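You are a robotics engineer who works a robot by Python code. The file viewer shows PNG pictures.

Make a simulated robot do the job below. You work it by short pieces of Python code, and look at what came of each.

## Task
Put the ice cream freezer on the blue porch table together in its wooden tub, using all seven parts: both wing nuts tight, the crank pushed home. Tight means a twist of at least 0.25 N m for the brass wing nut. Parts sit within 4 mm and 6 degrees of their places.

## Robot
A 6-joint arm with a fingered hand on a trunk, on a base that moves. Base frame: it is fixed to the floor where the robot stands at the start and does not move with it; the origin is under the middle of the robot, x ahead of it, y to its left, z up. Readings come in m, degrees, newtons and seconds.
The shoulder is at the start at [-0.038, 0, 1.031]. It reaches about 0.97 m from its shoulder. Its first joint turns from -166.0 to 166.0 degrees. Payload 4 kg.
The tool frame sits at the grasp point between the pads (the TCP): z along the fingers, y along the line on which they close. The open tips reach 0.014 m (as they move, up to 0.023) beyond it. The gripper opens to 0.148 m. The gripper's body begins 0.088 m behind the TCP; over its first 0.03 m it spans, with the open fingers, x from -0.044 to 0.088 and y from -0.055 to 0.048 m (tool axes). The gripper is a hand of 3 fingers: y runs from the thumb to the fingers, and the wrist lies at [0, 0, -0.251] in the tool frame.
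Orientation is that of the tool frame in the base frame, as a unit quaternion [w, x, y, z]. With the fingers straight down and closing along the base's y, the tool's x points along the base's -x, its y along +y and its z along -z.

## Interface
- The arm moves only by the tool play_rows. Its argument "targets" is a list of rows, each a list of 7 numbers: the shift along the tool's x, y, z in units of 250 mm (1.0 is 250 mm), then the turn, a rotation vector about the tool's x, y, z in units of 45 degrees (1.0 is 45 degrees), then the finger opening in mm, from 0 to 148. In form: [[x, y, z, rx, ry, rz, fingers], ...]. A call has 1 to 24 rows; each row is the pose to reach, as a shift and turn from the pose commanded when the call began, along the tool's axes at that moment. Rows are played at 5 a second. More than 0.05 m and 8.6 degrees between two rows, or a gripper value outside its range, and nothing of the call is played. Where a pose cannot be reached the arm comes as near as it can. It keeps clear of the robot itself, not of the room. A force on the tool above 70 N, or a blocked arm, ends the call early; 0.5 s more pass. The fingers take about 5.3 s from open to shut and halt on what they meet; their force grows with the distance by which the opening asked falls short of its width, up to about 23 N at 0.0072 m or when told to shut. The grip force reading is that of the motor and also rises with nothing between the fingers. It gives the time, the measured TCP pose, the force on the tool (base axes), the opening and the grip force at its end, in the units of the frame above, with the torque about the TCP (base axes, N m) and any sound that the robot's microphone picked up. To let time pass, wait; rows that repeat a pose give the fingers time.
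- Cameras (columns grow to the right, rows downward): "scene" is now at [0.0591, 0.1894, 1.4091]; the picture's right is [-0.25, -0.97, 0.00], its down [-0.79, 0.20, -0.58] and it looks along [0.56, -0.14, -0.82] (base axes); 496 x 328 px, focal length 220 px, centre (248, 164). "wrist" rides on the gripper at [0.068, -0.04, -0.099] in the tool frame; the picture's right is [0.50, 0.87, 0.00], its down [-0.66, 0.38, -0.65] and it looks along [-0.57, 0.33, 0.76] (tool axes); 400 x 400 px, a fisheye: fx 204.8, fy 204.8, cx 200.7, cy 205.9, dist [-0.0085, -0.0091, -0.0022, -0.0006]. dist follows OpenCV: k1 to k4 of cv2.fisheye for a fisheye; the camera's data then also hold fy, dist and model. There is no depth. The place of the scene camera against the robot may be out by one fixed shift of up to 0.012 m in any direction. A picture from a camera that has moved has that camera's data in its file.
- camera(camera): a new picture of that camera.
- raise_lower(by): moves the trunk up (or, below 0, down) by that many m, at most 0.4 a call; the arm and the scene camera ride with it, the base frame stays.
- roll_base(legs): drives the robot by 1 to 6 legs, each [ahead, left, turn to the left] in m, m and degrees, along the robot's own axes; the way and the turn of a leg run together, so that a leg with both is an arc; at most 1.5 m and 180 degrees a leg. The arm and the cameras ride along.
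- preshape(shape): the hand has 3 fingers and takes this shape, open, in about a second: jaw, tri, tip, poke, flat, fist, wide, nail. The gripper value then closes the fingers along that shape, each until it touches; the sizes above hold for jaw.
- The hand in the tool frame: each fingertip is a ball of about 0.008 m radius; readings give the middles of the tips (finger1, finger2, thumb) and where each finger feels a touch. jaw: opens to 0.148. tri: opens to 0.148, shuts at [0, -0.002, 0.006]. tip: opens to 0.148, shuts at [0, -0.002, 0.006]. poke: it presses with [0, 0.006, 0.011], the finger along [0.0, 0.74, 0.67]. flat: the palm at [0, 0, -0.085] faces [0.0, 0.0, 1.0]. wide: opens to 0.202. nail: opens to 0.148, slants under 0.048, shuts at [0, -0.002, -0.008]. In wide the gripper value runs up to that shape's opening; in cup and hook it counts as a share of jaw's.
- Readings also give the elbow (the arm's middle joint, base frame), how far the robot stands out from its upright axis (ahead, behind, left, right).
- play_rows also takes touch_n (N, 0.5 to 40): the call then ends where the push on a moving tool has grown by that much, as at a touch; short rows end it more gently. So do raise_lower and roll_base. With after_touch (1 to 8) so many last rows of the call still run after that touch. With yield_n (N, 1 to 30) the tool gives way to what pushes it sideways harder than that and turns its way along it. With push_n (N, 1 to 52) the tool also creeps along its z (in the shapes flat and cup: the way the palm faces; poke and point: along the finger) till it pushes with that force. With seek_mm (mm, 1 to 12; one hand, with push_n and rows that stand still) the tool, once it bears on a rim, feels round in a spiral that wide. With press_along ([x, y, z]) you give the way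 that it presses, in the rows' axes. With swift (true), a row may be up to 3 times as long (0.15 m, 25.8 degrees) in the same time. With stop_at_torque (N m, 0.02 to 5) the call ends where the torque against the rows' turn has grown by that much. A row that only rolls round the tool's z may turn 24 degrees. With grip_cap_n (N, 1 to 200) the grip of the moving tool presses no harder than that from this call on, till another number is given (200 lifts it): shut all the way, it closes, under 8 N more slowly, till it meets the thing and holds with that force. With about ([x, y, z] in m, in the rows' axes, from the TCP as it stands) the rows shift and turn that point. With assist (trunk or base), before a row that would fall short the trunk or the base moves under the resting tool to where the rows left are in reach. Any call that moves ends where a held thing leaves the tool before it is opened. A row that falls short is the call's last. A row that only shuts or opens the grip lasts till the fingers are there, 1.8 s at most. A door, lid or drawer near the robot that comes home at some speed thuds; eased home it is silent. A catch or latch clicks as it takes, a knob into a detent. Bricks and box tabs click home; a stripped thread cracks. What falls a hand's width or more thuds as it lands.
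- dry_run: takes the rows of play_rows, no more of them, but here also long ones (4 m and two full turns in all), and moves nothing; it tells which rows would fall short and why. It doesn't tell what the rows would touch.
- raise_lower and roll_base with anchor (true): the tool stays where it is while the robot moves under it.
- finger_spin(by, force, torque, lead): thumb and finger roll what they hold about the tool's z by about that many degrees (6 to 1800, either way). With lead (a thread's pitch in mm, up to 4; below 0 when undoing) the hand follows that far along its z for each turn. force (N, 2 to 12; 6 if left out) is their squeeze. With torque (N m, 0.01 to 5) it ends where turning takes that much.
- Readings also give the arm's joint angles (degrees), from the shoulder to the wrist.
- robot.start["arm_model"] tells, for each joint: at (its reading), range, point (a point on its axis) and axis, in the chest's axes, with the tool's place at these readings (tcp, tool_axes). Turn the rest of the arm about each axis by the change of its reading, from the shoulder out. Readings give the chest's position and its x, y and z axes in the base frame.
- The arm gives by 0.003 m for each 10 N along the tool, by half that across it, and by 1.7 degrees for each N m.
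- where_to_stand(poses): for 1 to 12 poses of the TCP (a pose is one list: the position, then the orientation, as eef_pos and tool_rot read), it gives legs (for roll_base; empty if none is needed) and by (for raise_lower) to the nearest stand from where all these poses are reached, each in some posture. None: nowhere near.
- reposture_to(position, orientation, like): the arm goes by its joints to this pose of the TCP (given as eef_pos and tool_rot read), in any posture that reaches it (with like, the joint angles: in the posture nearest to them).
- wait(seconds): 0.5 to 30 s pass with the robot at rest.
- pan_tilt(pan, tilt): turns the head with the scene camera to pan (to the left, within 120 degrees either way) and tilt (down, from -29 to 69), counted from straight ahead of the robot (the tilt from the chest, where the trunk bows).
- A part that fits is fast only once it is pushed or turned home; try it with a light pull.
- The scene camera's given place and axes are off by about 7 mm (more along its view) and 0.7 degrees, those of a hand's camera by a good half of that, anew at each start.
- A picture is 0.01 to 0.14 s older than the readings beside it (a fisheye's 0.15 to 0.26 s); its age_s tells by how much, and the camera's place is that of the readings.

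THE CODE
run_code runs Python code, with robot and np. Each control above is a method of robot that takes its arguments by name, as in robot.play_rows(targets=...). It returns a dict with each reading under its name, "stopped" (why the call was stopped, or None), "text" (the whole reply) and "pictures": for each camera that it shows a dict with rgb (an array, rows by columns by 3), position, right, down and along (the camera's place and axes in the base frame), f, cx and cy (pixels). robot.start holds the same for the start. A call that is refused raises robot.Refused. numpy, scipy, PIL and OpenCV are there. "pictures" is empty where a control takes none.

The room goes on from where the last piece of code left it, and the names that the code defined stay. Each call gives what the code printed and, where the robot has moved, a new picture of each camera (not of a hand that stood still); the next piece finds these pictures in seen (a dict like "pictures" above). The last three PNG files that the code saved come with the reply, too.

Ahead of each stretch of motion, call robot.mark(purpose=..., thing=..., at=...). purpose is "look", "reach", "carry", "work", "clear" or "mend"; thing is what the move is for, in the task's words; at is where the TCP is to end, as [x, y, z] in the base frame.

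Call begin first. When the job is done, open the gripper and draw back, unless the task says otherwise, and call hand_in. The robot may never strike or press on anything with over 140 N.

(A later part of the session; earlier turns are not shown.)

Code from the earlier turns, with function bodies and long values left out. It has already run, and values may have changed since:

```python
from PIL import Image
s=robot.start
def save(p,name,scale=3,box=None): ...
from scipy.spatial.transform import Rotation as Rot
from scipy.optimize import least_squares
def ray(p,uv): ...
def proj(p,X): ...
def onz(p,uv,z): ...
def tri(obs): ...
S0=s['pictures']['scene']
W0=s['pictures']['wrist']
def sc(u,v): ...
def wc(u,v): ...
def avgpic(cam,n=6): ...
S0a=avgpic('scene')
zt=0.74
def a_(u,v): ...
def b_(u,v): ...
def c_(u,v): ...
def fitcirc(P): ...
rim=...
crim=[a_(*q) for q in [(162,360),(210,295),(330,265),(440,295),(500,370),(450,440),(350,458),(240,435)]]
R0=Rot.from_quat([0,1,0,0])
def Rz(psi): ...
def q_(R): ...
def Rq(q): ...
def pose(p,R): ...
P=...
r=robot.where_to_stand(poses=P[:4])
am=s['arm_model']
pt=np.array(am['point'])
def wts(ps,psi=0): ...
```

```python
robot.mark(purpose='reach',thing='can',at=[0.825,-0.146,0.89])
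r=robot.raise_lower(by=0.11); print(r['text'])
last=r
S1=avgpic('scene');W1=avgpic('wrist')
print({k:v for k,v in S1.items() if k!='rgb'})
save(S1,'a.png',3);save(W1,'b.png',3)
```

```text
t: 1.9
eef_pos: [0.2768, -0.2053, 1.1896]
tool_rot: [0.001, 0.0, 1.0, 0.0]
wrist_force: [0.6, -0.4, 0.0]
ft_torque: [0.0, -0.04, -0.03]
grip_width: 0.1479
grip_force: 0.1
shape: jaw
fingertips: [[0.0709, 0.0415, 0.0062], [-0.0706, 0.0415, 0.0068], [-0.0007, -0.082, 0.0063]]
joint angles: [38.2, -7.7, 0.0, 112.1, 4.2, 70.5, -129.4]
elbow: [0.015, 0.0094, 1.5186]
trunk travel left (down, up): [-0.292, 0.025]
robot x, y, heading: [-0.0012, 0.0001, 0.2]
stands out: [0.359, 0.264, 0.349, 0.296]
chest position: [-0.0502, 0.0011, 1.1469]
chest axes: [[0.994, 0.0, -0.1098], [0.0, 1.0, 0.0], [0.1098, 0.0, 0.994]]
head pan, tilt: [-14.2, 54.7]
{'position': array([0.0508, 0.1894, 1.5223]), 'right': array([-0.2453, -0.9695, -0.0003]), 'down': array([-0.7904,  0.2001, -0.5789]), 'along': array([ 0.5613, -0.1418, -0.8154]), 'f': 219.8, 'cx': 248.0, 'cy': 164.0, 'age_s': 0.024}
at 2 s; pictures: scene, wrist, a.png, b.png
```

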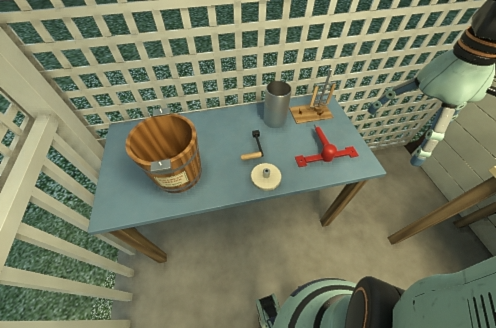

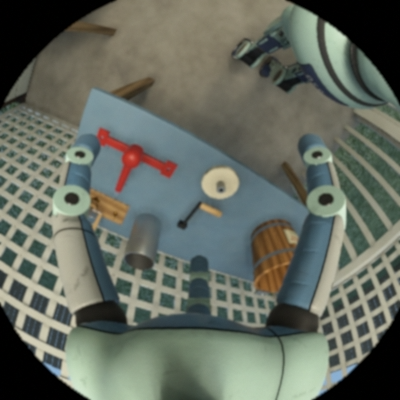

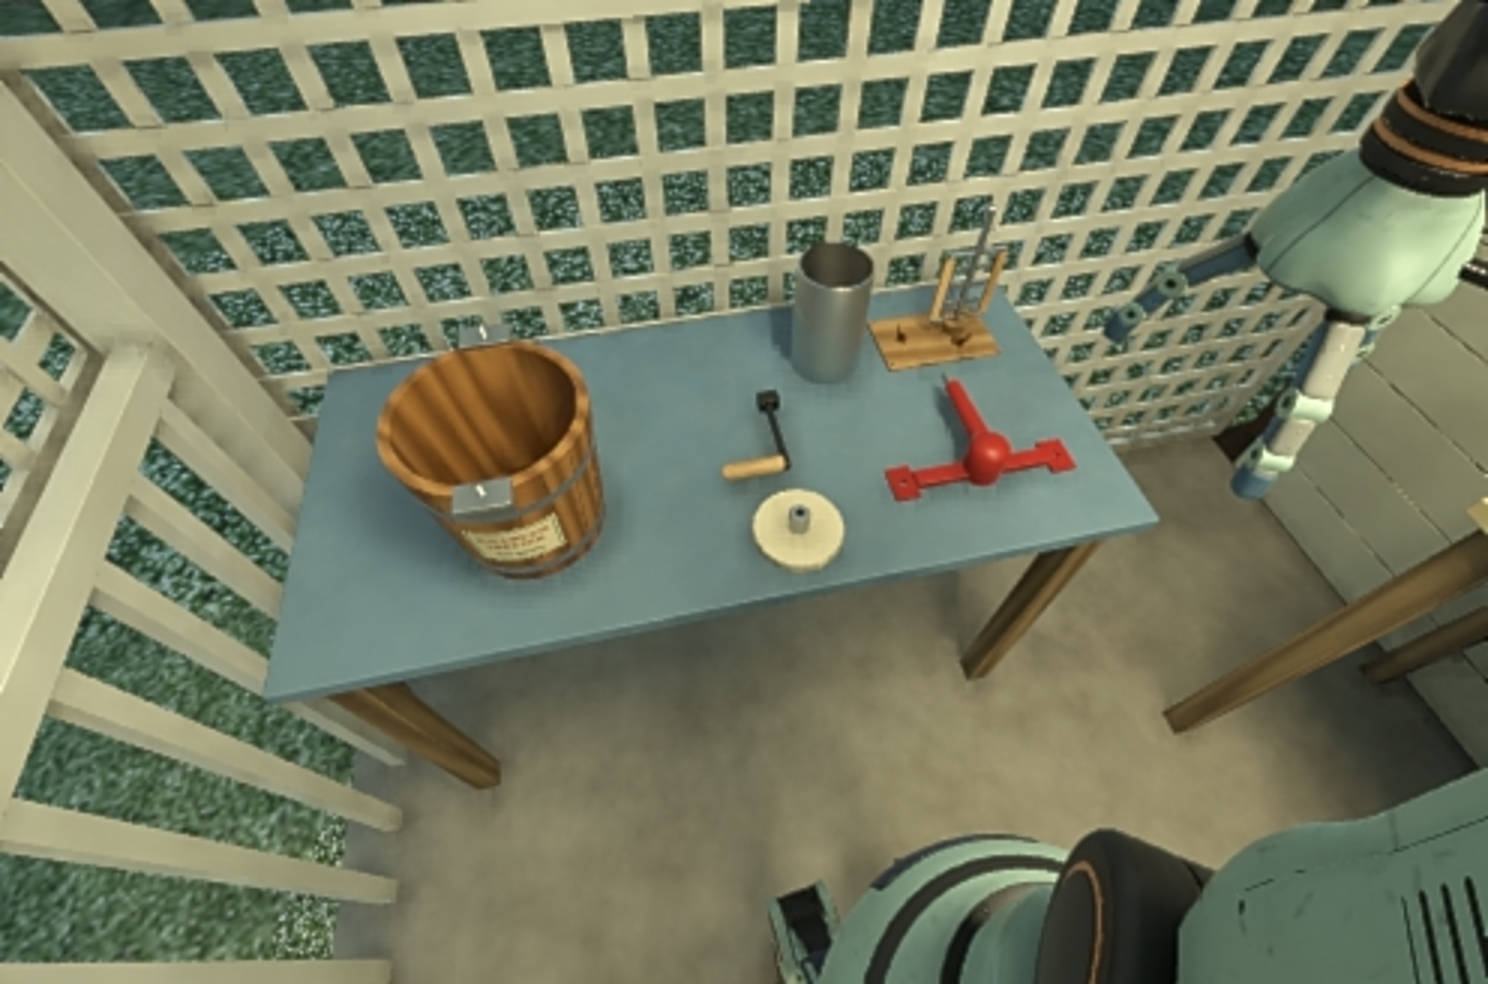

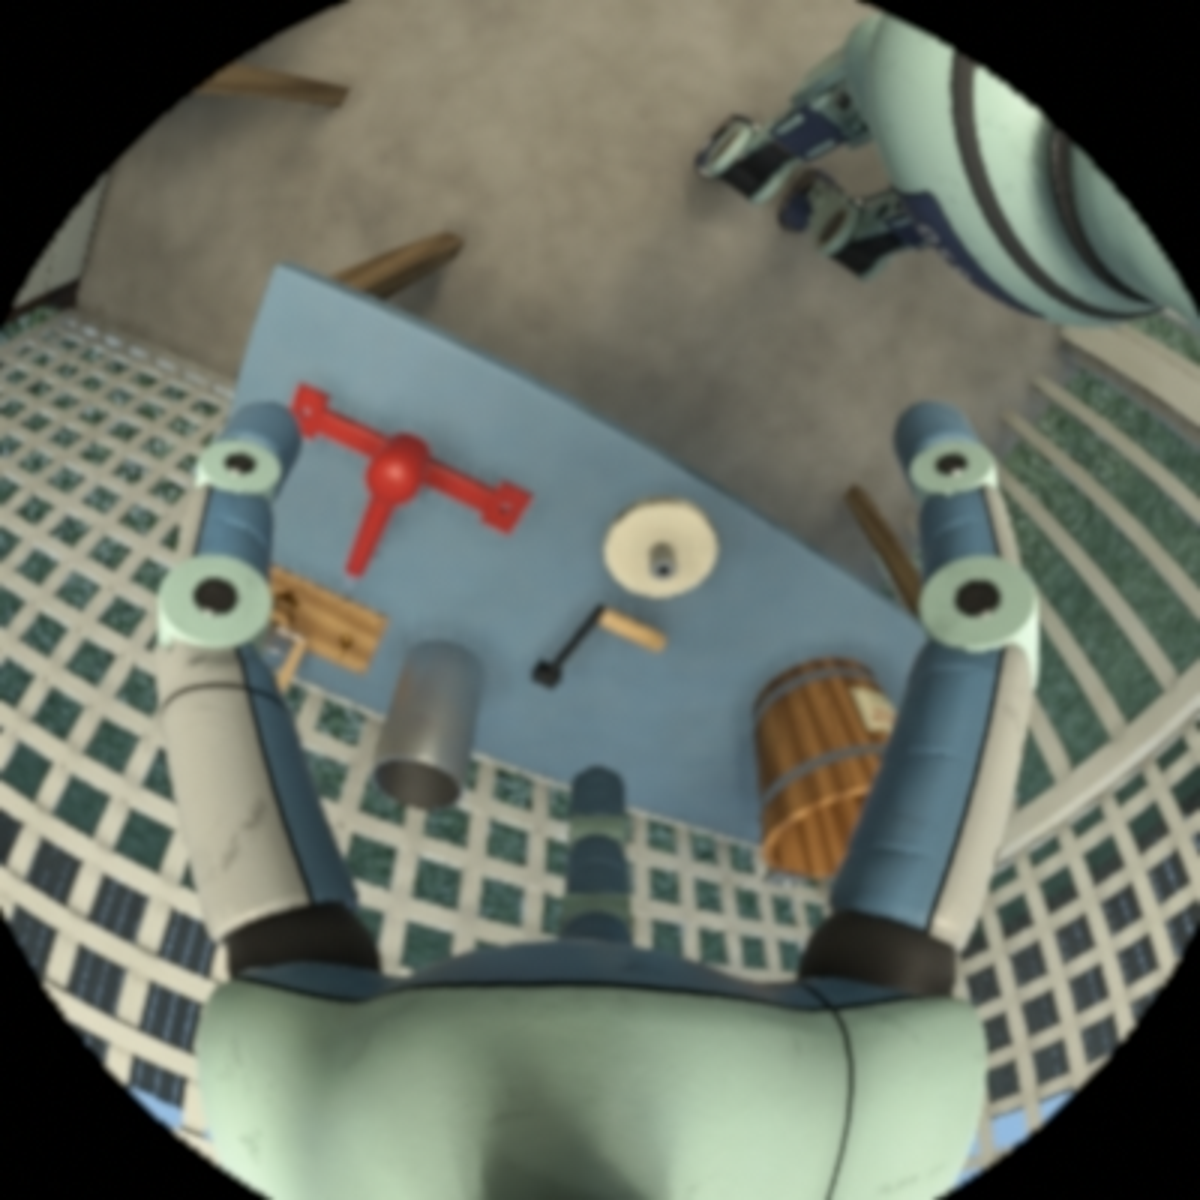

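```python
AT=np.array(am['at']);PT=np.array(am['point']);AX=np.array(am['axis']);RG=np.array(am['range'])
TCP0=np.array(am['tcp']);TA0=np.array(am['tool_axes']).T
IDX=[0,1,3,4,5,6]
def fk(q):
    R=np.eye(3);t=np.zeros(3)
    for i in IDX:
        a=AX[i]/np.linalg.norm(AX[i]);Ri=Rot.from_rotvec(a*np.radians(q[i]-AT[i])).as_matrix()
        ti=PT[i]-Ri@PT[i]
        t=R@ti+t;R=R@Ri
    return R@TCP0+t,R@TA0
def chest(r): return np.array(r['chest position']),np.array(r['chest axes']).T
def ik(p,R,cp,cR,q0):
    pl=cR.T@(np.array(p)-cp);Rl=cR.T@R.as_matrix()
    def f(x):
        q=np.zeros(7);q[IDX]=x;a,B=fk(q)
        return np.r_[a-pl,0.3*Rot.from_matrix(B@Rl.T).as_rotvec()]
    x0=np.clip(np.array(q0)[IDX],RG[IDX,0]+.01,RG[IDX,1]-.01)
    o=least_squares(f,x0,bounds=(RG[IDX,0],RG[IDX,1]),x_scale=50,max_nfev=60)
    q=np.zeros(7);q[IDX]=o.x
    return q,np.linalg.norm(o.fun)
cp,cR=chest(last);a,B=fk(last['joint angles']);print(cp+cR@a,last['eef_pos'])
keys={'can':(0.825,-0.146,0.89),'can up':(0.8,-0.146,1.0),'can over':(0.617,0.35,1.17),'can in':(0.617,0.35,0.92),'dash':(0.83,-0.385,0.96),'dash up':(0.83,-0.385,1.02),'dash over':(0.617,0.35,1.21),'lid':(0.503,0,0.76),'frame':(0.538,-0.294,0.77),'nut':(0.795,-0.379,0.76),'far':(0.741,0.347,1.02),'near':(0.495,0.354,0.98)}
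for b in [(0.34,-0.03),(0.3,-0.03)]:
    print(b)
    for k,p in keys.items():
        q,e=ik(p,Rz(0),cp+np.array([*b,0]),cR,last['joint angles']);print(' ',k,q.round(0),round(e,4))
for z in [0.8,0.85,0.9,0.95]:
    print(z,[onz(S1,wc(*uv),z)[:2] for uv in [(830,950),(880,880),(940,842),(1000,835),(1065,848)]],[onz(W1,wc(*uv),z)[:2] for uv in [(855,70),(900,190),(960,275),(1060,322),(1150,315)]])
print(tri([(S0,(402,158)),(S1,wc(1157,517))]),tri([(S0,(67,221)),(S1,wc(264,695))]),tri([(S0,c_(697,406)),(S1,wc(902,482))]),tri([(W0,wc(487,570)),(W1,wc(506,507))]))
```

```text
[ 0.2755 -0.2043  1.1894] [0.2768, -0.2053, 1.1896]
(0.34, -0.03)
  can [  13.   36.    0.  101.    2.   37. -105.] 0.0
  can up [  14.   22.    0.  104.    2.   48. -105.] 0.0
  can over [-55.  13.   0.  92.  -5.  72. -33.] 0.0
  can in [-52.  31.   0. 109.  -8.  36. -31.] 0.0
  dash [  35.   44.    0.   72.    4.   58. -128.] 0.0
  dash up [  36.   40.    0.   69.    4.   65. -127.] 0.0
  dash over [-55.  12.   0.  87.  -5.  78. -34.] 0.0
  lid [ -8.  49.   0. 147.   3. -18. -85.] 0.0411
  frame [  48.   44.    0.  130.   35.    5. -172.] 0.0143
  nut [  36.   60.    0.   79.    6.   36. -131.] 0.0
  far [-43.  32.   0.  86.  -5.  58. -45.] 0.0
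  near [-67.  19.   0. 119.  -9.  39. -16.] 0.0
(0.3, -0.03)
  can [  12.   41.    0.   91.    2.   42. -104.] 0.0
  can up [  13.   27.    0.   95.    2.   52. -104.] 0.0
  can over [-51.  16.   0.  86.  -5.  74. -38.] 0.0
  can in [-49.  34.   0. 103.  -8.  39. -36.] 0.0
  dash [  33.   50.    0.   61.    4.   64. -125.] 0.0
  dash up [  34.   46.    0.   58.    4.   71. -125.] 0.0
  dash over [-52.  15.   0.  81.  -5.  80. -38.] 0.0
  lid [ -7.  46.   0. 147.   3. -17. -86.] 0.0139
  frame [  44.   44.    0.  127.   38.    7. -172.] 0.003
  nut [  34.   64.    0.   69.    5.   42. -127.] 0.0
  far [-40.  36.   0.  78.  -5.  62. -48.] 0.0
  near [-62.  21.   0. 116.  -9.  41. -22.] 0.0
0.8 [array([0.0391, 0.1127]), array([0.0793, 0.0494]), array([ 0.0951, -0.0189]), array([ 0.0863, -0.0785]), array([ 0.0605, -0.1344])] [array([ 0.0077, -0.1422]), array([ 0.0712, -0.0541]), array([0.0912, 0.0359]), array([0.0421, 0.1539]), array([-0.0651,  0.2479])]
0.85 [array([0.0399, 0.118 ]), array([0.0773, 0.0591]), array([ 0.092 , -0.0045]), array([ 0.0839, -0.0599]), array([ 0.0598, -0.112 ])] [array([ 0.0282, -0.1527]), array([ 0.0852, -0.0736]), array([0.1031, 0.0072]), array([0.0591, 0.1131]), array([-0.0372,  0.1975])]
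0.9 [array([0.0407, 0.1233]), array([0.0754, 0.0688]), array([0.089, 0.01 ]), array([ 0.0814, -0.0414]), array([ 0.0592, -0.0896])] [array([ 0.0486, -0.1633]), array([ 0.0992, -0.0932]), array([ 0.1151, -0.0215]), array([0.076 , 0.0724]), array([-0.0093,  0.1472])]
0.95 [array([0.0415, 0.1286]), array([0.0734, 0.0785]), array([0.0859, 0.0244]), array([ 0.0789, -0.0228]), array([ 0.0585, -0.0672])] [array([ 0.0691, -0.1738]), array([ 0.1131, -0.1127]), array([ 0.127 , -0.0502]), array([0.0929, 0.0316]), array([0.0186, 0.0968])]
(array([ 0.4084, -0.5136,  0.7284]), [array([-0.1, -0.1]), array([0.1, 0.1])]) (array([0.4417, 0.6789, 0.7432]), [array([-0.5,  0.5]), array([ 0.4, -0.5])]) (array([ 0.5419, -0.1715,  0.7516]), [array([-0.2, -0.1]), array([0.2, 0.1])]) (array([ 0.5295, -0.1741,  0.7553]), [array([0.2, 0.1]), array([-0.2, -0.1])])
at 2 s; pictures: none, as the robot has not moved
```

```python
r=robot.roll_base(legs=[[0.29,-0.02,0]]); print(r['text'])
r=robot.pan_tilt(pan=-12,tilt=64); print(r['text'])
last=r
S2=avgpic('scene');W2=avgpic('wrist')
print({k:v for k,v in S2.items() if k!='rgb'})
save(S2,'a.png',3);save(W2,'b.png',3)
```

```text
t: 4.3
eef_pos: [0.5721, -0.2228, 1.1905]
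tool_rot: [0.001, -0.002, 1.0, 0.0]
wrist_force: [0.7, 0.4, 0.3]
ft_torque: [0.0, 0.0, -0.02]
grip_width: 0.1479
grip_force: 0.2
shape: jaw
fingertips: [[0.0709, 0.0415, 0.0062], [-0.0706, 0.0415, 0.0068], [-0.0007, -0.082, 0.0063]]
joint angles: [38.2, -7.7, 0.0, 112.0, 4.2, 70.6, -129.4]
elbow: [0.3042, -0.0121, 1.5224]
trunk travel left (down, up): [-0.292, 0.025]
robot x, y, heading: [0.2952, -0.021, 0.2]
stands out: [0.361, 0.263, 0.349, 0.296]
chest position: [0.2467, -0.0188, 1.148]
chest axes: [[0.9938, 0.0049, -0.1114], [-0.0049, 1.0, 0.0], [0.1114, 0.0005, 0.9938]]
head pan, tilt: [-14.2, 54.7]
t: 5.4
eef_pos: [0.5717, -0.2227, 1.1906]
tool_rot: [0.001, -0.002, 1.0, 0.0]
wrist_force: [0.1, -0.2, 0.3]
ft_torque: [0.02, -0.02, 0.02]
grip_width: 0.1479
grip_force: 0.0
shape: jaw
fingertips: [[0.0709, 0.0415, 0.0062], [-0.0706, 0.0415, 0.0068], [-0.0007, -0.082, 0.0063]]
joint angles: [38.2, -7.7, 0.0, 112.0, 4.2, 70.6, -129.4]
elbow: [0.3074, -0.0113, 1.5201]
trunk travel left (down, up): [-0.292, 0.025]
robot x, y, heading: [0.2956, -0.021, 0.2]
stands out: [0.36, 0.263, 0.345, 0.296]
chest position: [0.2464, -0.0188, 1.1479]
chest axes: [[0.9938, 0.0049, -0.1109], [-0.0049, 1.0, 0.0], [0.1109, 0.0005, 0.9938]]
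head pan, tilt: [-12.0, 64.0]
{'position': array([0.3322, 0.1761, 1.5097]), 'right': array([-0.2031, -0.9792,  0.    ]), 'down': array([-0.8799,  0.1825, -0.4387]), 'along': array([ 0.4296, -0.0891, -0.8986]), 'f': 219.8, 'cx': 248.0, 'cy': 164.0, 'age_s': 0.021}
at 5 s; pictures: scene, wrist, a.png, b.png
```

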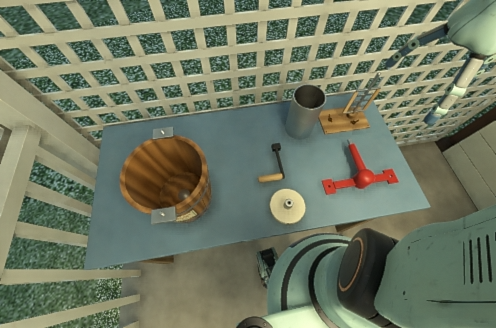

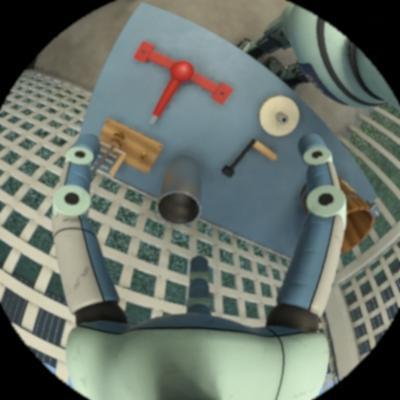

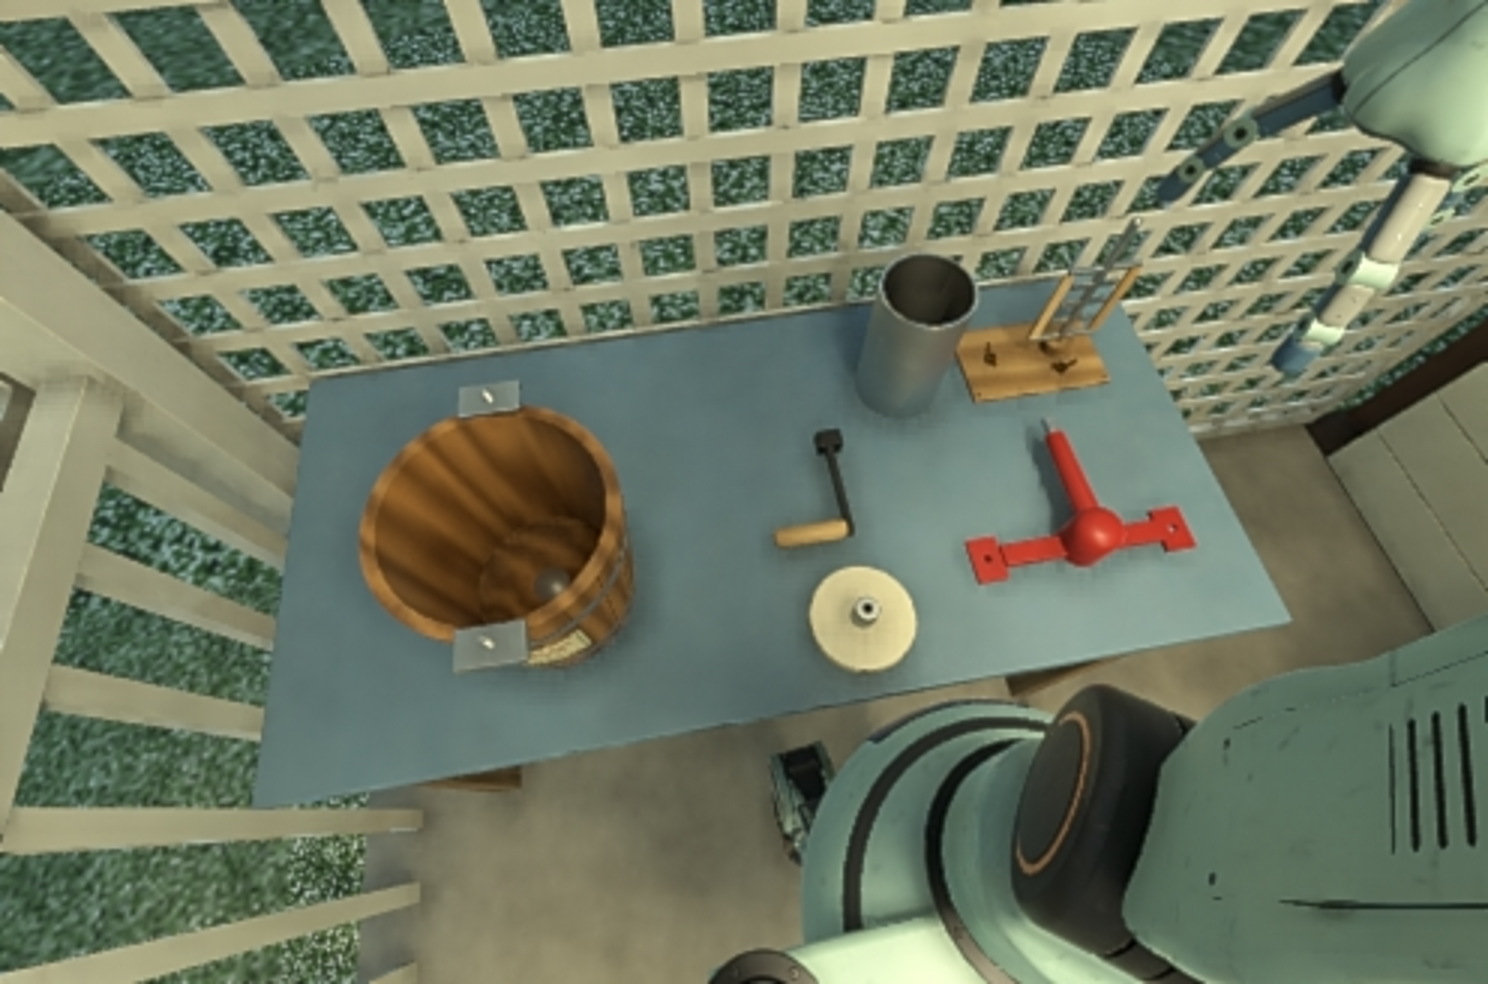

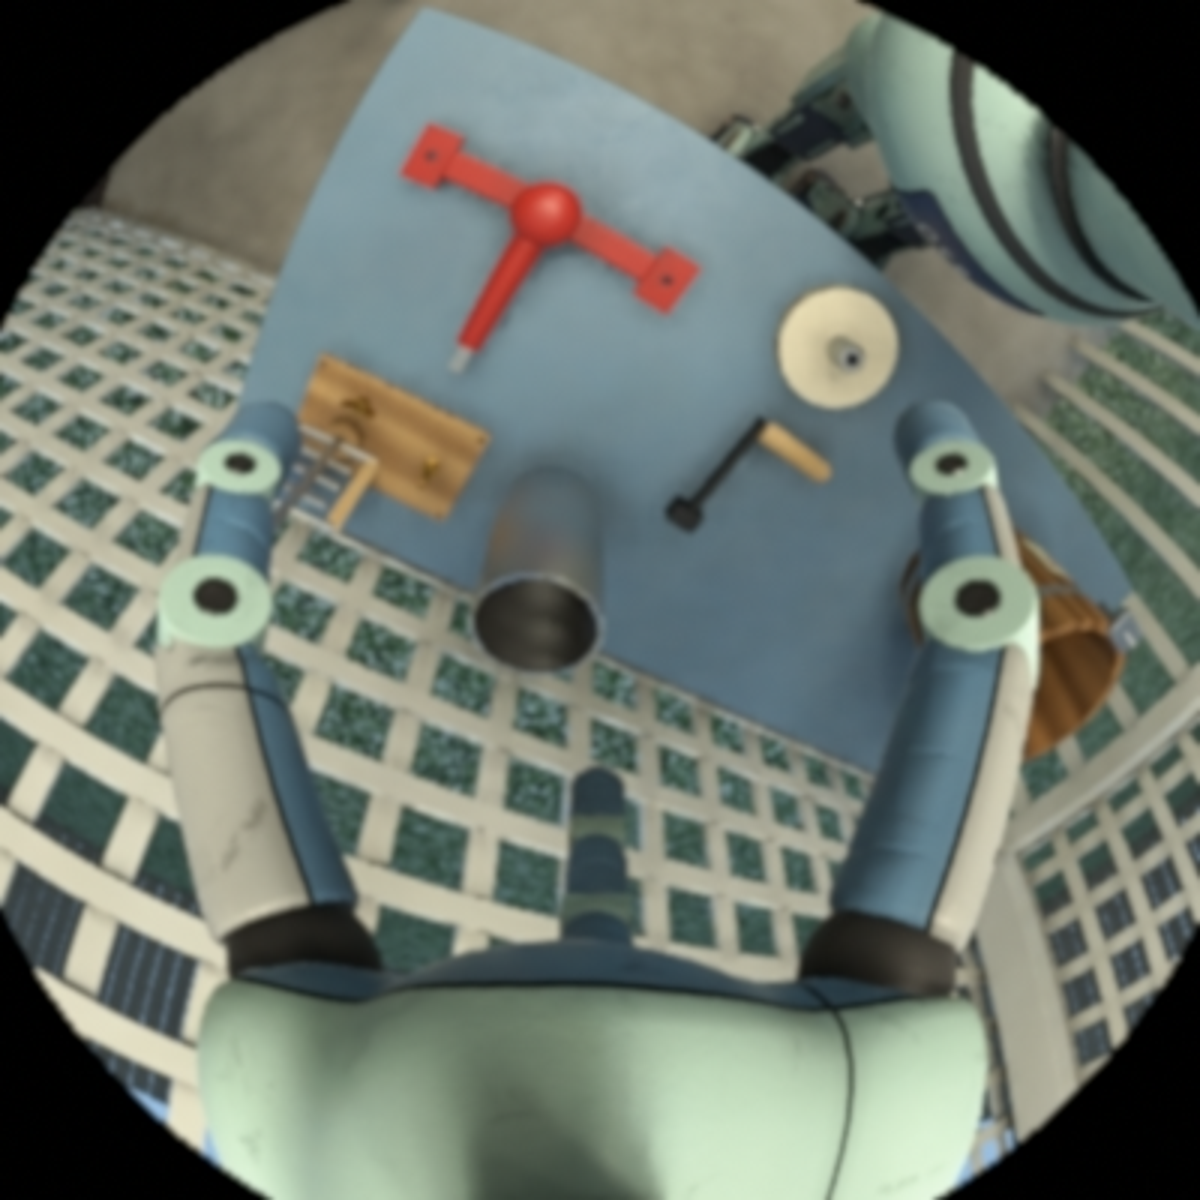

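```python
from scipy.spatial.transform import Slerp
from scipy.ndimage import gaussian_filter1d
from PIL import ImageDraw
PICS={'S0':S0a,'S1':S1,'S2':S2,'W0':W0,'W1':W1,'W2':W2}
ST={'p':np.array(last['eef_pos']),'R':Rq(last['tool_rot']),'g':148.0}
def brief(r):
    print('t',r['t'],'pos',r['eef_pos'],'rv',np.round((Rq(r['tool_rot'])*R0.inv()).as_euler('zyx',degrees=True),1),'F',r['wrist_force'],'T',r['ft_torque'],'w',r['grip_width'],'gf',r['grip_force'],'stopped',r['stopped'])
    print('   tips',r['fingertips'],'q',r['joint angles'])
    known=['t','eef_pos','tool_rot','wrist_force','ft_torque','grip_width','grip_force','shape','fingertips','joint angles','elbow','trunk travel left (down, up)','robot x, y, heading','stands out','chest position','chest axes','head pan, tilt']
    for l in r['text'].split('\n'):
        if l.split(':')[0] not in known: print('   >>',l)
def sync(r=None):
    r=r or last
    ST['p']=np.array(r['eef_pos']);ST['R']=Rq(r['tool_rot'])
def torows(seq):
    Ri=ST['R'].inv()
    return [[*map(float,Ri.apply(np.array(p)-ST['p'])/0.25),*map(float,(Ri*R).as_rotvec(degrees=True)/45),float(g)] for p,R,g in seq]
def play(seq,quiet=False,**kw):
    global last
    n=len(seq);k=int(np.ceil(n/24));m=int(np.ceil(n/k))
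    for i in range(0,n,m):
        ch=seq[i:i+m]
        r=robot.play_rows(targets=torows(ch),**kw);last=r
        ST['g']=ch[-1][2]
        if r['stopped'] or 'push_n' in kw or 'yield_n' in kw:
            sync(r)
            if r['stopped']: break
        else:
            ST['p']=np.array(ch[-1][0],float);ST['R']=ch[-1][1]
    if not quiet: brief(r)
    return r
def path(wps,step=0.04,astep=7.5,blend=0.03,gstep=None,nmin=1):
    W=[(ST['p'],ST['R'],ST['g'])]
    for w in wps:
        w=list(w)+[None]*(3-len(w))
        W.append((np.array(w[0],float) if w[0] is not None else W[-1][0],w[1] if w[1] is not None else W[-1][1],w[2] if w[2] is not None else W[-1][2]))
    L=[max(np.linalg.norm(b[0]-a[0])/step,np.degrees((a[1].inv()*b[1]).magnitude())/astep,(abs(b[2]-a[2])/gstep if gstep else 0),1e-3) for a,b in zip(W,W[1:])]
    S=np.r_[0,np.cumsum(L)];N=2000;u=np.linspace(0,S[-1],N)
    P=np.array([np.interp(u,S,[w[0][i] for w in W]) for i in range(3)]).T
    if len(W)>2 and blend>0:
        sg=blend/step/S[-1]*N;pad=N-1
        E=np.r_[2*P[0]-P[pad:0:-1],P,2*P[-1]-P[-2:-pad-2:-1]]
        P=gaussian_filter1d(E,sg,axis=0)[pad:pad+N]
    sl=Slerp(S,Rot.concatenate([w[1] for w in W]))
    n=nmin
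    while True:
        v=np.minimum(1,np.minimum(np.arange(1,n+1),np.arange(n,0,-1))/2.5)
        if v.sum()>=S[-1]: break
        n+=1
    t=np.minimum(np.cumsum(v)/v.sum()*S[-1],S[-1])
    return [(np.array([np.interp(x,u,P[:,i]) for i in range(3)]),sl(x),float(np.interp(x,S,[w[2] for w in W]))) for x in t]
def dry(seq):
    k=int(np.ceil(len(seq)/23));ch=seq[k-1::k]
    if len(seq)%k: ch=ch+[seq[-1]]
    r=robot.dry_run(targets=torows(ch));print('dry:',r['text']);return r
def snap(name,cams='SW',n=4):
    for c in cams:
        p=avgpic({'S':'scene','W':'wrist'}[c],n);p['tcp']=np.array(last['eef_pos']);p['R']=Rq(last['tool_rot']);p['tips']=np.array(last['fingertips']);PICS[c+name]=p
def crop(p,uv,h,z):
    x0=int(round(uv[0]))-h;y0=int(round(uv[1]))-h
    im=Image.fromarray(p['rgb']).crop((x0,y0,x0+2*h,y0+2*h)).resize((2*h*z,2*h*z),Image.BICUBIC)
    return im,x0,y0
def montage(items,name,h=10,z=12,cols=6):
    S=2*h*z;rows=(len(items)+cols-1)//cols
    M=Image.new('RGB',(min(cols,len(items))*S,rows*S))
    for i,(k,uv,lab) in enumerate(items):
        im,x0,y0=crop(PICS[k],uv,h,z);d=ImageDraw.Draw(im)
        x=(uv[0]-x0)*z;y=(uv[1]-y0)*z
        for a,b in [((x-14,y),(x-5,y)),((x+5,y),(x+14,y)),((x,y-14),(x,y-5)),((x,y+5),(x,y+14))]: d.line([a,b],fill=(0,255,0))
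        d.text((3,3),f'{k} {lab} {uv[0]:.1f},{uv[1]:.1f}',fill=(255,255,0));d.rectangle([0,0,S-1,S-1],outline=(0,0,0))
        M.paste(im,((i%cols)*S,(i//cols)*S))
    M.save(name)
def blob(k,uv,fn,r=2.0):
    I=fn(PICS[k]['rgb'].astype(float));u,v=uv
    yy,xx=np.mgrid[:I.shape[0],:I.shape[1]];xx=xx+.5;yy=yy+.5
    for _ in range(15):
        d2=(xx-u)**2+(yy-v)**2;m=d2<(r*1.3)**2
        w=np.clip(I-np.percentile(I[m],35),0,None)*np.exp(-d2/(2*(r*.8)**2))*m
        u=(w*xx).sum()/w.sum();v=(w*yy).sum()/w.sum()
    return (u,v)
dark=lambda I:-I.mean(2); notred=lambda I:I[...,1]+I[...,2]-I[...,0]*1.5; bright=lambda I:I.mean(2)
OBS={}
def ob(n,k,uv,fn=None,r=2.0): OBS.setdefault(n,{})[k]=blob(k,uv,fn,r) if fn else tuple(uv)
for k,uv in dict(S0=c_(697,406),S1=wc(902,482),S2=wc(987,559),W0=wc(487,570),W1=wc(506,507),W2=wc(667,280)).items(): ob('holeL',k,uv,notred)
for k,uv in dict(S0=c_(1207,318),S1=wc(1056,455),S2=wc(1172,528),W1=wc(307,410),W2=wc(431,155)).items(): ob('holeR',k,uv,notred)
for k,uv in dict(S0=c_(354,494),S1=wc(800,512),S2=wc(868,607),W0=wc(670,641),W1=wc(663,568),W2=wc(851,358)).items(): ob('lid',k,uv,dark,1.6)
for k,uv in dict(S0=b_(458,650),S1=wc(480,490),S2=wc(487,642)).items(): ob('studN',k,uv,bright,3)
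for k,uv in dict(S0=b_(494,96),S1=wc(483,332),S2=wc(488,396)).items(): ob('studF',k,uv,bright,2.5)
for k,uv in dict(S0=c_(246,150),S1=wc(767,401),S2=wc(828,441),W0=wc(540,740),W1=wc(547,674),W2=wc(685,514)).items(): ob('hub',k,uv,dark,5)
for k,uv in dict(S0=a_(1022,102),S1=wc(991,208),S2=wc(1137,221)).items(): ob('dtop',k,uv)
it=[(k,uv,n) for n in OBS for k,uv in OBS[n].items()]
montage(it,'a.png')
for n in OBS:
    for c in 'SW':
        o=[(PICS[k],uv) for k,uv in OBS[n].items() if k[0]==c]
        if len(o)>1: print(n,c,*tri(o))
```

```text
holeL S [ 0.5477 -0.1766  0.7392] [array([0.2, 0.1]), array([-0.1, -0.1]), array([-0.1,  0. ])]
holeL W [ 0.5537 -0.1677  0.7188] [array([ 0.1, -0.4]), array([-0.1,  0.4]), array([-0. , -0.1])]
holeR S [ 0.539  -0.426   0.7517] [array([ 1.9, -2.3]), array([-4.2,  3.5]), array([ 3.5, -1.3])]
holeR W [ 0.5442 -0.4111  0.739 ] [array([1.6, 0.6]), array([-1.8, -0.9])]
lid S [ 0.5081 -0.0037  0.7831] [array([-0., -0.]), array([-0.1,  0. ]), array([ 0.1, -0. ])]
lid W [0.5127 0.0047 0.7653] [array([ 0.2, -0.3]), array([-0.1,  0.4]), array([-0.1, -0.2])]
studN S [0.4968 0.3548 0.9732] [array([0.2, 0.1]), array([-0.2, -0.1]), array([0., 0.])]
studF S [0.7361 0.3449 0.9791] [array([0.1, 0.2]), array([ 0.1, -0.2]), array([-0.2,  0.1])]
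hub S [ 0.7439 -0.0255  0.7439] [array([-0. ,  0.1]), array([-0.2, -0.1]), array([ 0.3, -0. ])]
hub W [ 0.7463 -0.0185  0.7296] [array([-0.1, -0.2]), array([-0.1,  0.1]), array([0.3, 0.2])]
dtop S [ 0.8285 -0.3782  0.9782] [array([-0.1,  0. ]), array([-0. ,  0.1]), array([ 0.2, -0.1])]
at 5 s; pictures: a.png
```

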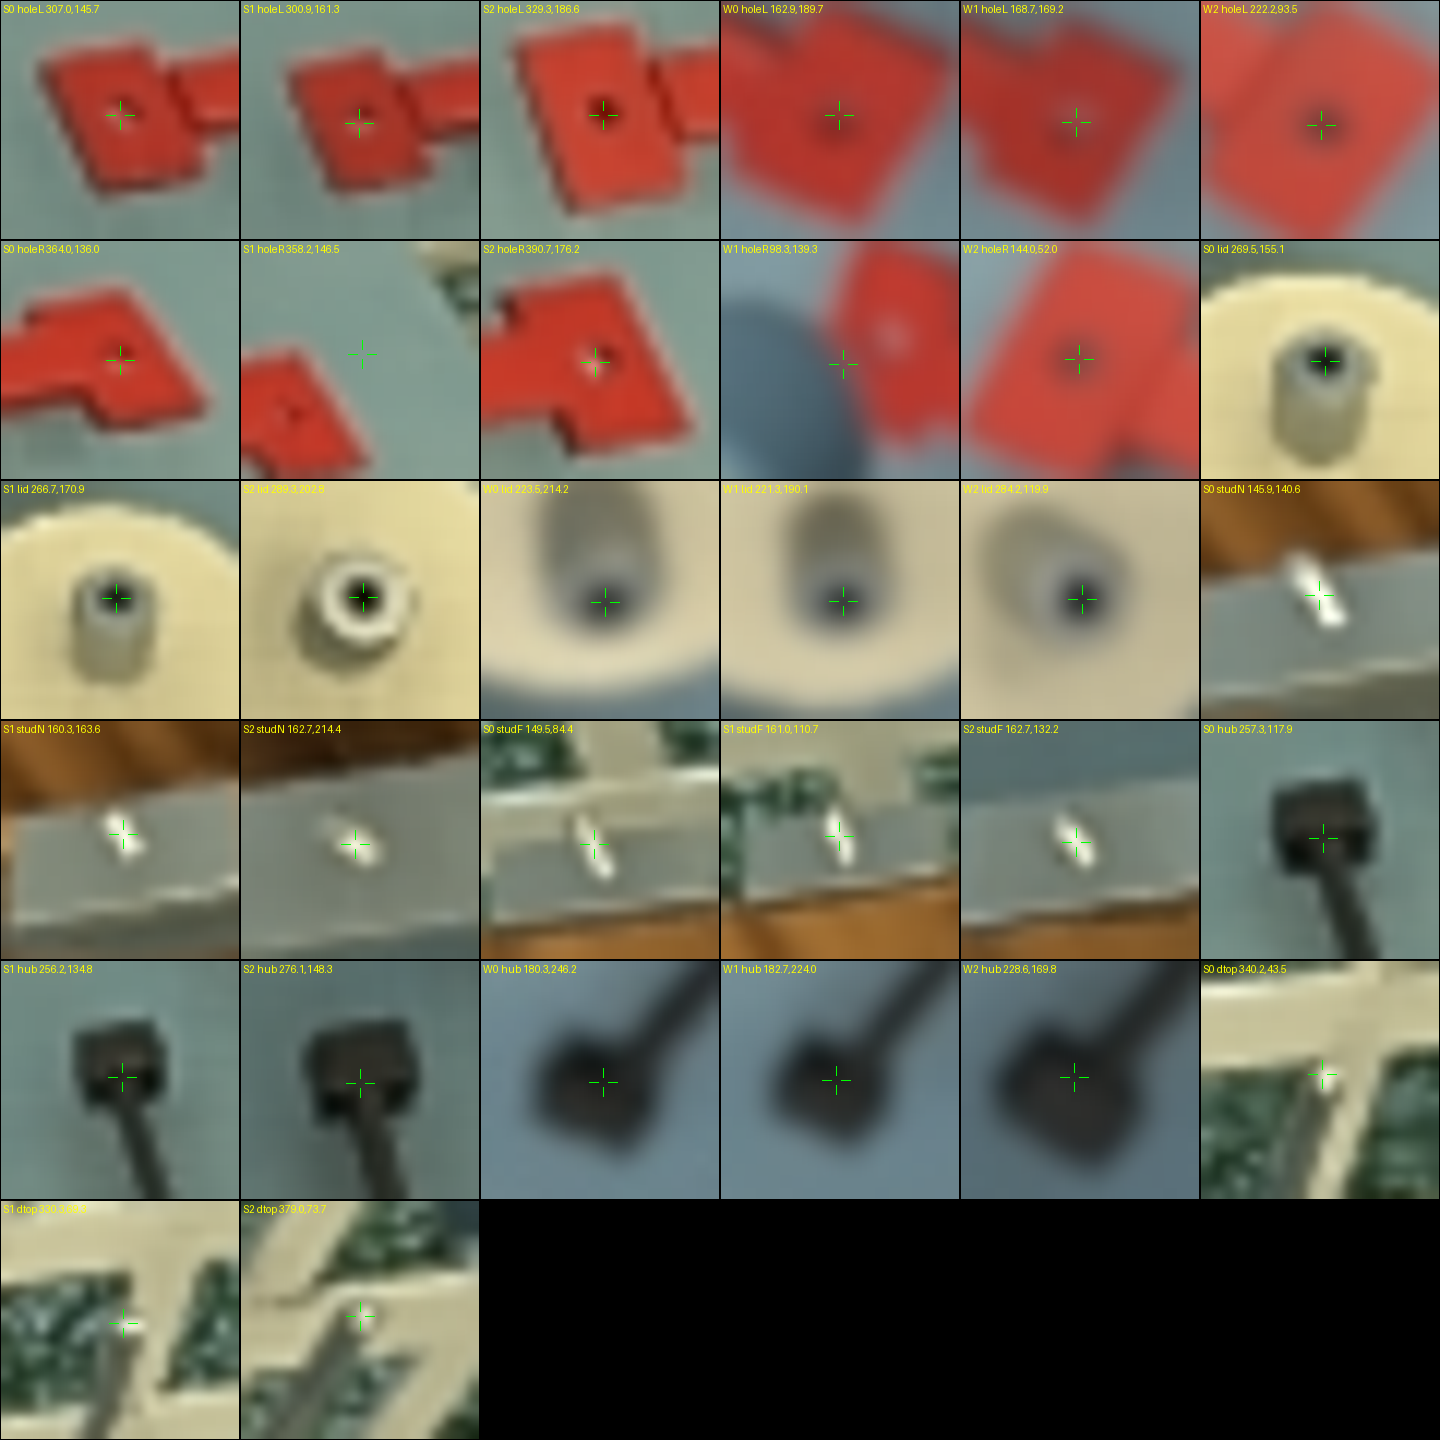

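```python
OBS['holeR']['S1']=(352.0,151.6);OBS['holeR']['W1']=(102.4,137.0);OBS['holeR']['S0']=(364.1,135.5);OBS['holeR']['S2']=(391.0,176.0)
robot.mark(purpose='reach',thing='can',at=[0.826,-0.141,0.885])
seq=path([((0.80,-0.15,1.04),Rz(-30)),((0.826,-0.141,0.975),Rz(-40))])
dry(seq)
r=play(seq);snap('3')
save(PICS['S3'],'a.png',3);save(PICS['W3'],'b.png',3)
```

```text
dry: every row is in reach
fingertips at the last pose, as now bent (base frame): [[0.798, -0.065, 0.969], [0.907, -0.156, 0.969], [0.773, -0.204, 0.969]]
t 8.1 pos [0.8269, -0.1415, 0.9751] rv [-40.    0.   -0.1] F [0.0, 0.2, 1.0] T [0.01, 0.01, 0.02] w 0.1479 gf 0.1 stopped None
   tips [[0.0709, 0.0415, 0.0062], [-0.0706, 0.0415, 0.0068], [-0.0007, -0.082, 0.0063]] q [12.9, 33.6, 0.0, 88.0, 1.7, 52.2, -63.6]
   >> joints allow a turn about the tool's z of: [230.0, -110.0]
at 8 s; pictures: scene, wrist, a.png, b.png
```

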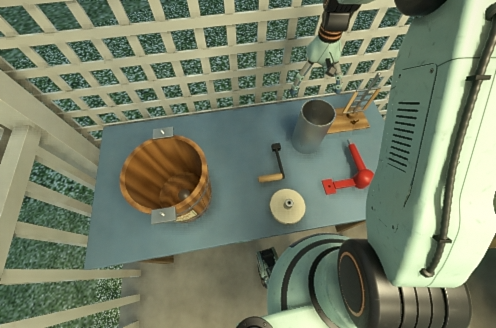

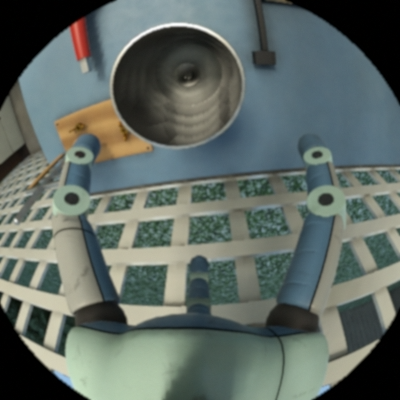

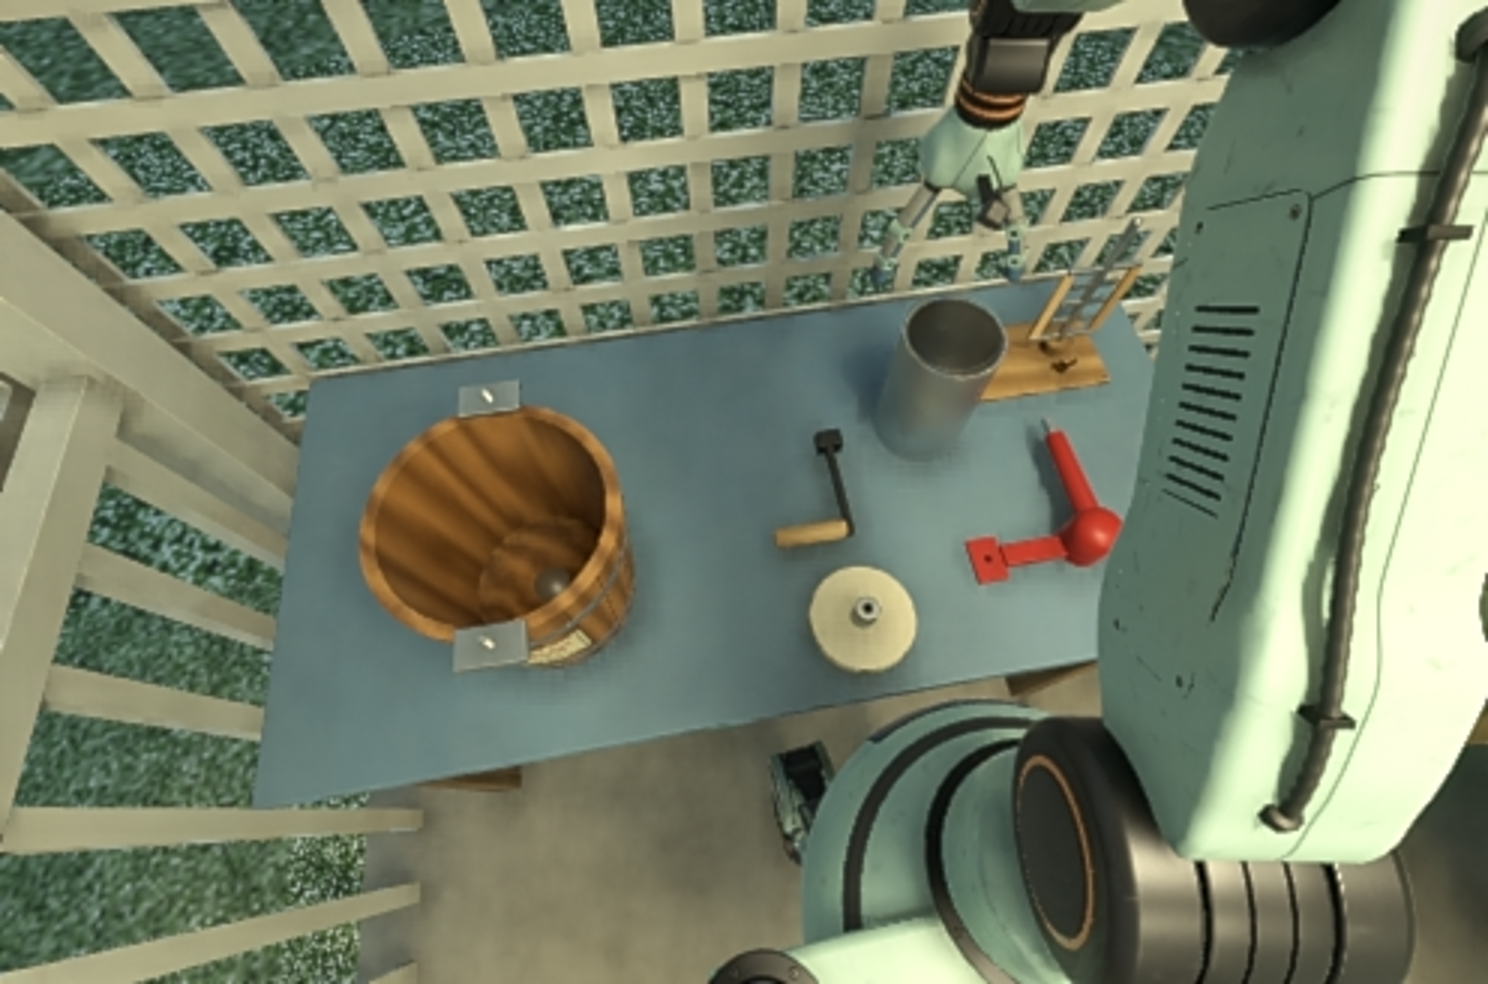

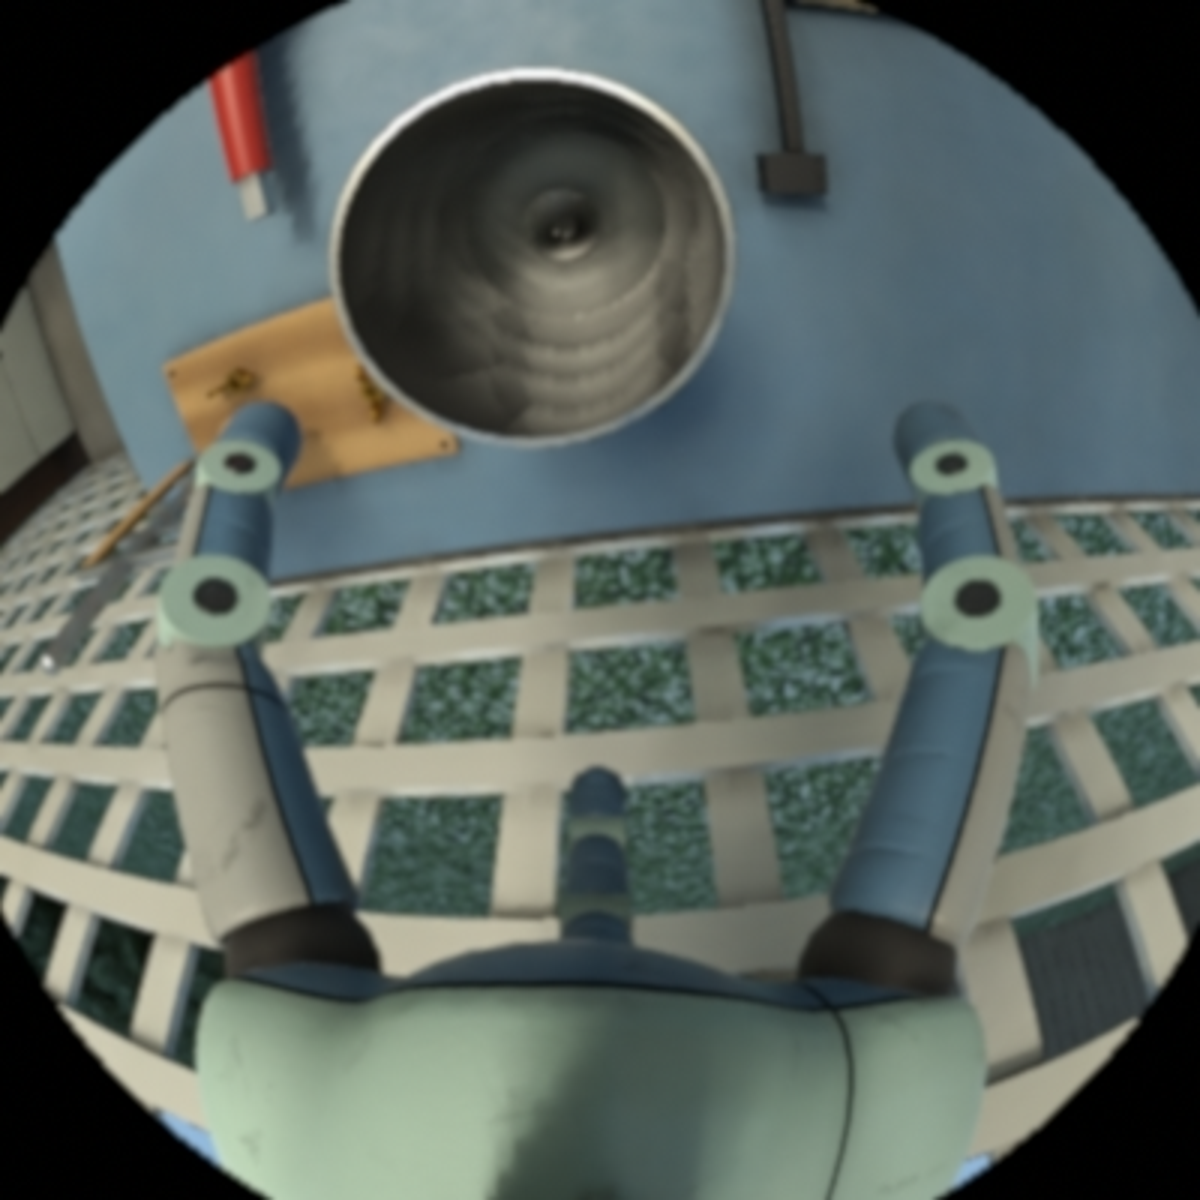

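```python
from scipy.ndimage import map_coordinates
snap('3')
CAL={'S':np.zeros(6),'W':np.zeros(6)}
def cam(k,cal=None):
    p=PICS[k];c=(cal or CAL)[k[0]]
    M=np.array([p['right'],p['down'],p['along']]).T
    M2=M@Rot.from_rotvec(c[3:]).as_matrix()
    q=dict(p);q['position']=np.array(p['position'])+M@c[:3];q['right'],q['down'],q['along']=M2.T
    return q
def circ(c,r,n=72,a0=0,a1=360):
    a=np.radians(np.linspace(a0,a1,n,endpoint=False));return np.array(c)+r*np.c_[np.cos(a),np.sin(a),0*a]
def overlay(k,sets,name,box=None,z=3,rad=1.5):
    p=cam(k);im=Image.fromarray(p['rgb']);box=box or (0,0,im.width,im.height)
    im=im.crop(box);im=im.resize((im.width*z,im.height*z),Image.BICUBIC);d=ImageDraw.Draw(im)
    cols=[(0,255,0),(255,0,255),(0,255,255),(255,255,0),(255,0,0),(255,255,255)]
    for i,X in enumerate(sets):
        for u,v in np.atleast_2d(proj(p,X)):
            x=(u-box[0])*z;y=(v-box[1])*z;d.ellipse([x-rad,y-rad,x+rad,y+rad],fill=cols[i%6])
    if name: im.save(name)
    return im
rimW=[wc(*q) for q in [(331,265),(345,195),(400,118),(470,78),(540,67),(620,82),(690,132),(726,195),(735,255),(715,335),(660,402),(590,438),(520,447),(440,425),(370,368),(340,310)]]
rimS=[wc(*q) for q in [(902,330),(915,306),(950,297),(988,310),(1007,343),(995,370),(960,379),(920,363)]]
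for z in [0.9,0.91,0.92,0.93]:
    print(z,fitcirc([onz(PICS['W3'],q,z) for q in rimW]),fitcirc([onz(PICS['S3'],q,z) for q in rimS]))
for z in [0.73,0.75,0.77]: print(onz(PICS['W3'],wc(563,233),z))
ob('hub','W3',wc(793,173));ob('dtop','W3',wc(47,661))
for k,uv in dict(S0=c_(826,60),S1=wc(944,376),S2=wc(1045,420),W2=wc(456,370),W3=wc(258,217)).items(): ob('shaft',k,uv)
for k,uv in dict(S0=a_(1040,778),S1=wc(999,353),S2=wc(1109,381),W2=wc(324,354),W3=wc(164,368)).items(): ob('bFR',k,uv)
for k,uv in dict(S0=a_(462,668),S1=wc(869,322),W0=wc(339,734),W1=wc(364,673),W2=wc(444,520),W3=wc(459,453)).items(): ob('bBL',k,uv)
for k,uv in dict(S0=a_(565,855),S1=wc(889,369),S2=wc(976,402),W0=wc(364,682),W1=wc(388,620),W2=wc(490,435)).items(): ob('bFL',k,uv)
it=[(k,uv,n) for n in ['shaft','bFR','bBL','bFL'] for k,uv in OBS[n].items()]
p=PICS['W3'];T=p['tcp']+p['R'].apply(p['tips'])
it+=[('W3',proj(p,t),'tip') for t in T]+[('S3',proj(PICS['S3'],t),'tip') for t in T]
montage(it,'a.png',h=15,z=8)
save(PICS['W3'],'b.png',8,(40,0,170,170));save(PICS['W3'],'c.png',10,(230,0,300,80))
```

```text
0.9 (array([ 0.7682, -0.1501]), np.float64(0.058137447137795534), np.float64(0.00043121295690143184)) (array([ 0.7711, -0.1651]), np.float64(0.060311386420963765), np.float64(0.0008866313946714737))
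0.91 (array([ 0.7671, -0.1487]), np.float64(0.05483418309587807), np.float64(0.00040671222071384335)) (array([ 0.7639, -0.1595]), np.float64(0.05932218867746875), np.float64(0.0008720893019263223))
0.92 (array([ 0.7661, -0.1473]), np.float64(0.051530919053951955), np.float64(0.0003822114845262646)) (array([ 0.7567, -0.1539]), np.float64(0.05833299093397331), np.float64(0.0008575472091811981))
0.93 (array([ 0.765 , -0.1459]), np.float64(0.04822765501203085), np.float64(0.000357710748338683)) (array([ 0.7495, -0.1483]), np.float64(0.05734379319047513), np.float64(0.0008430051164360206))
[ 0.7742 -0.1516  0.73  ]
[ 0.7727 -0.1501  0.75  ]
[ 0.7713 -0.1486  0.77  ]
at 8 s; pictures: a.png, b.png, c.png
```

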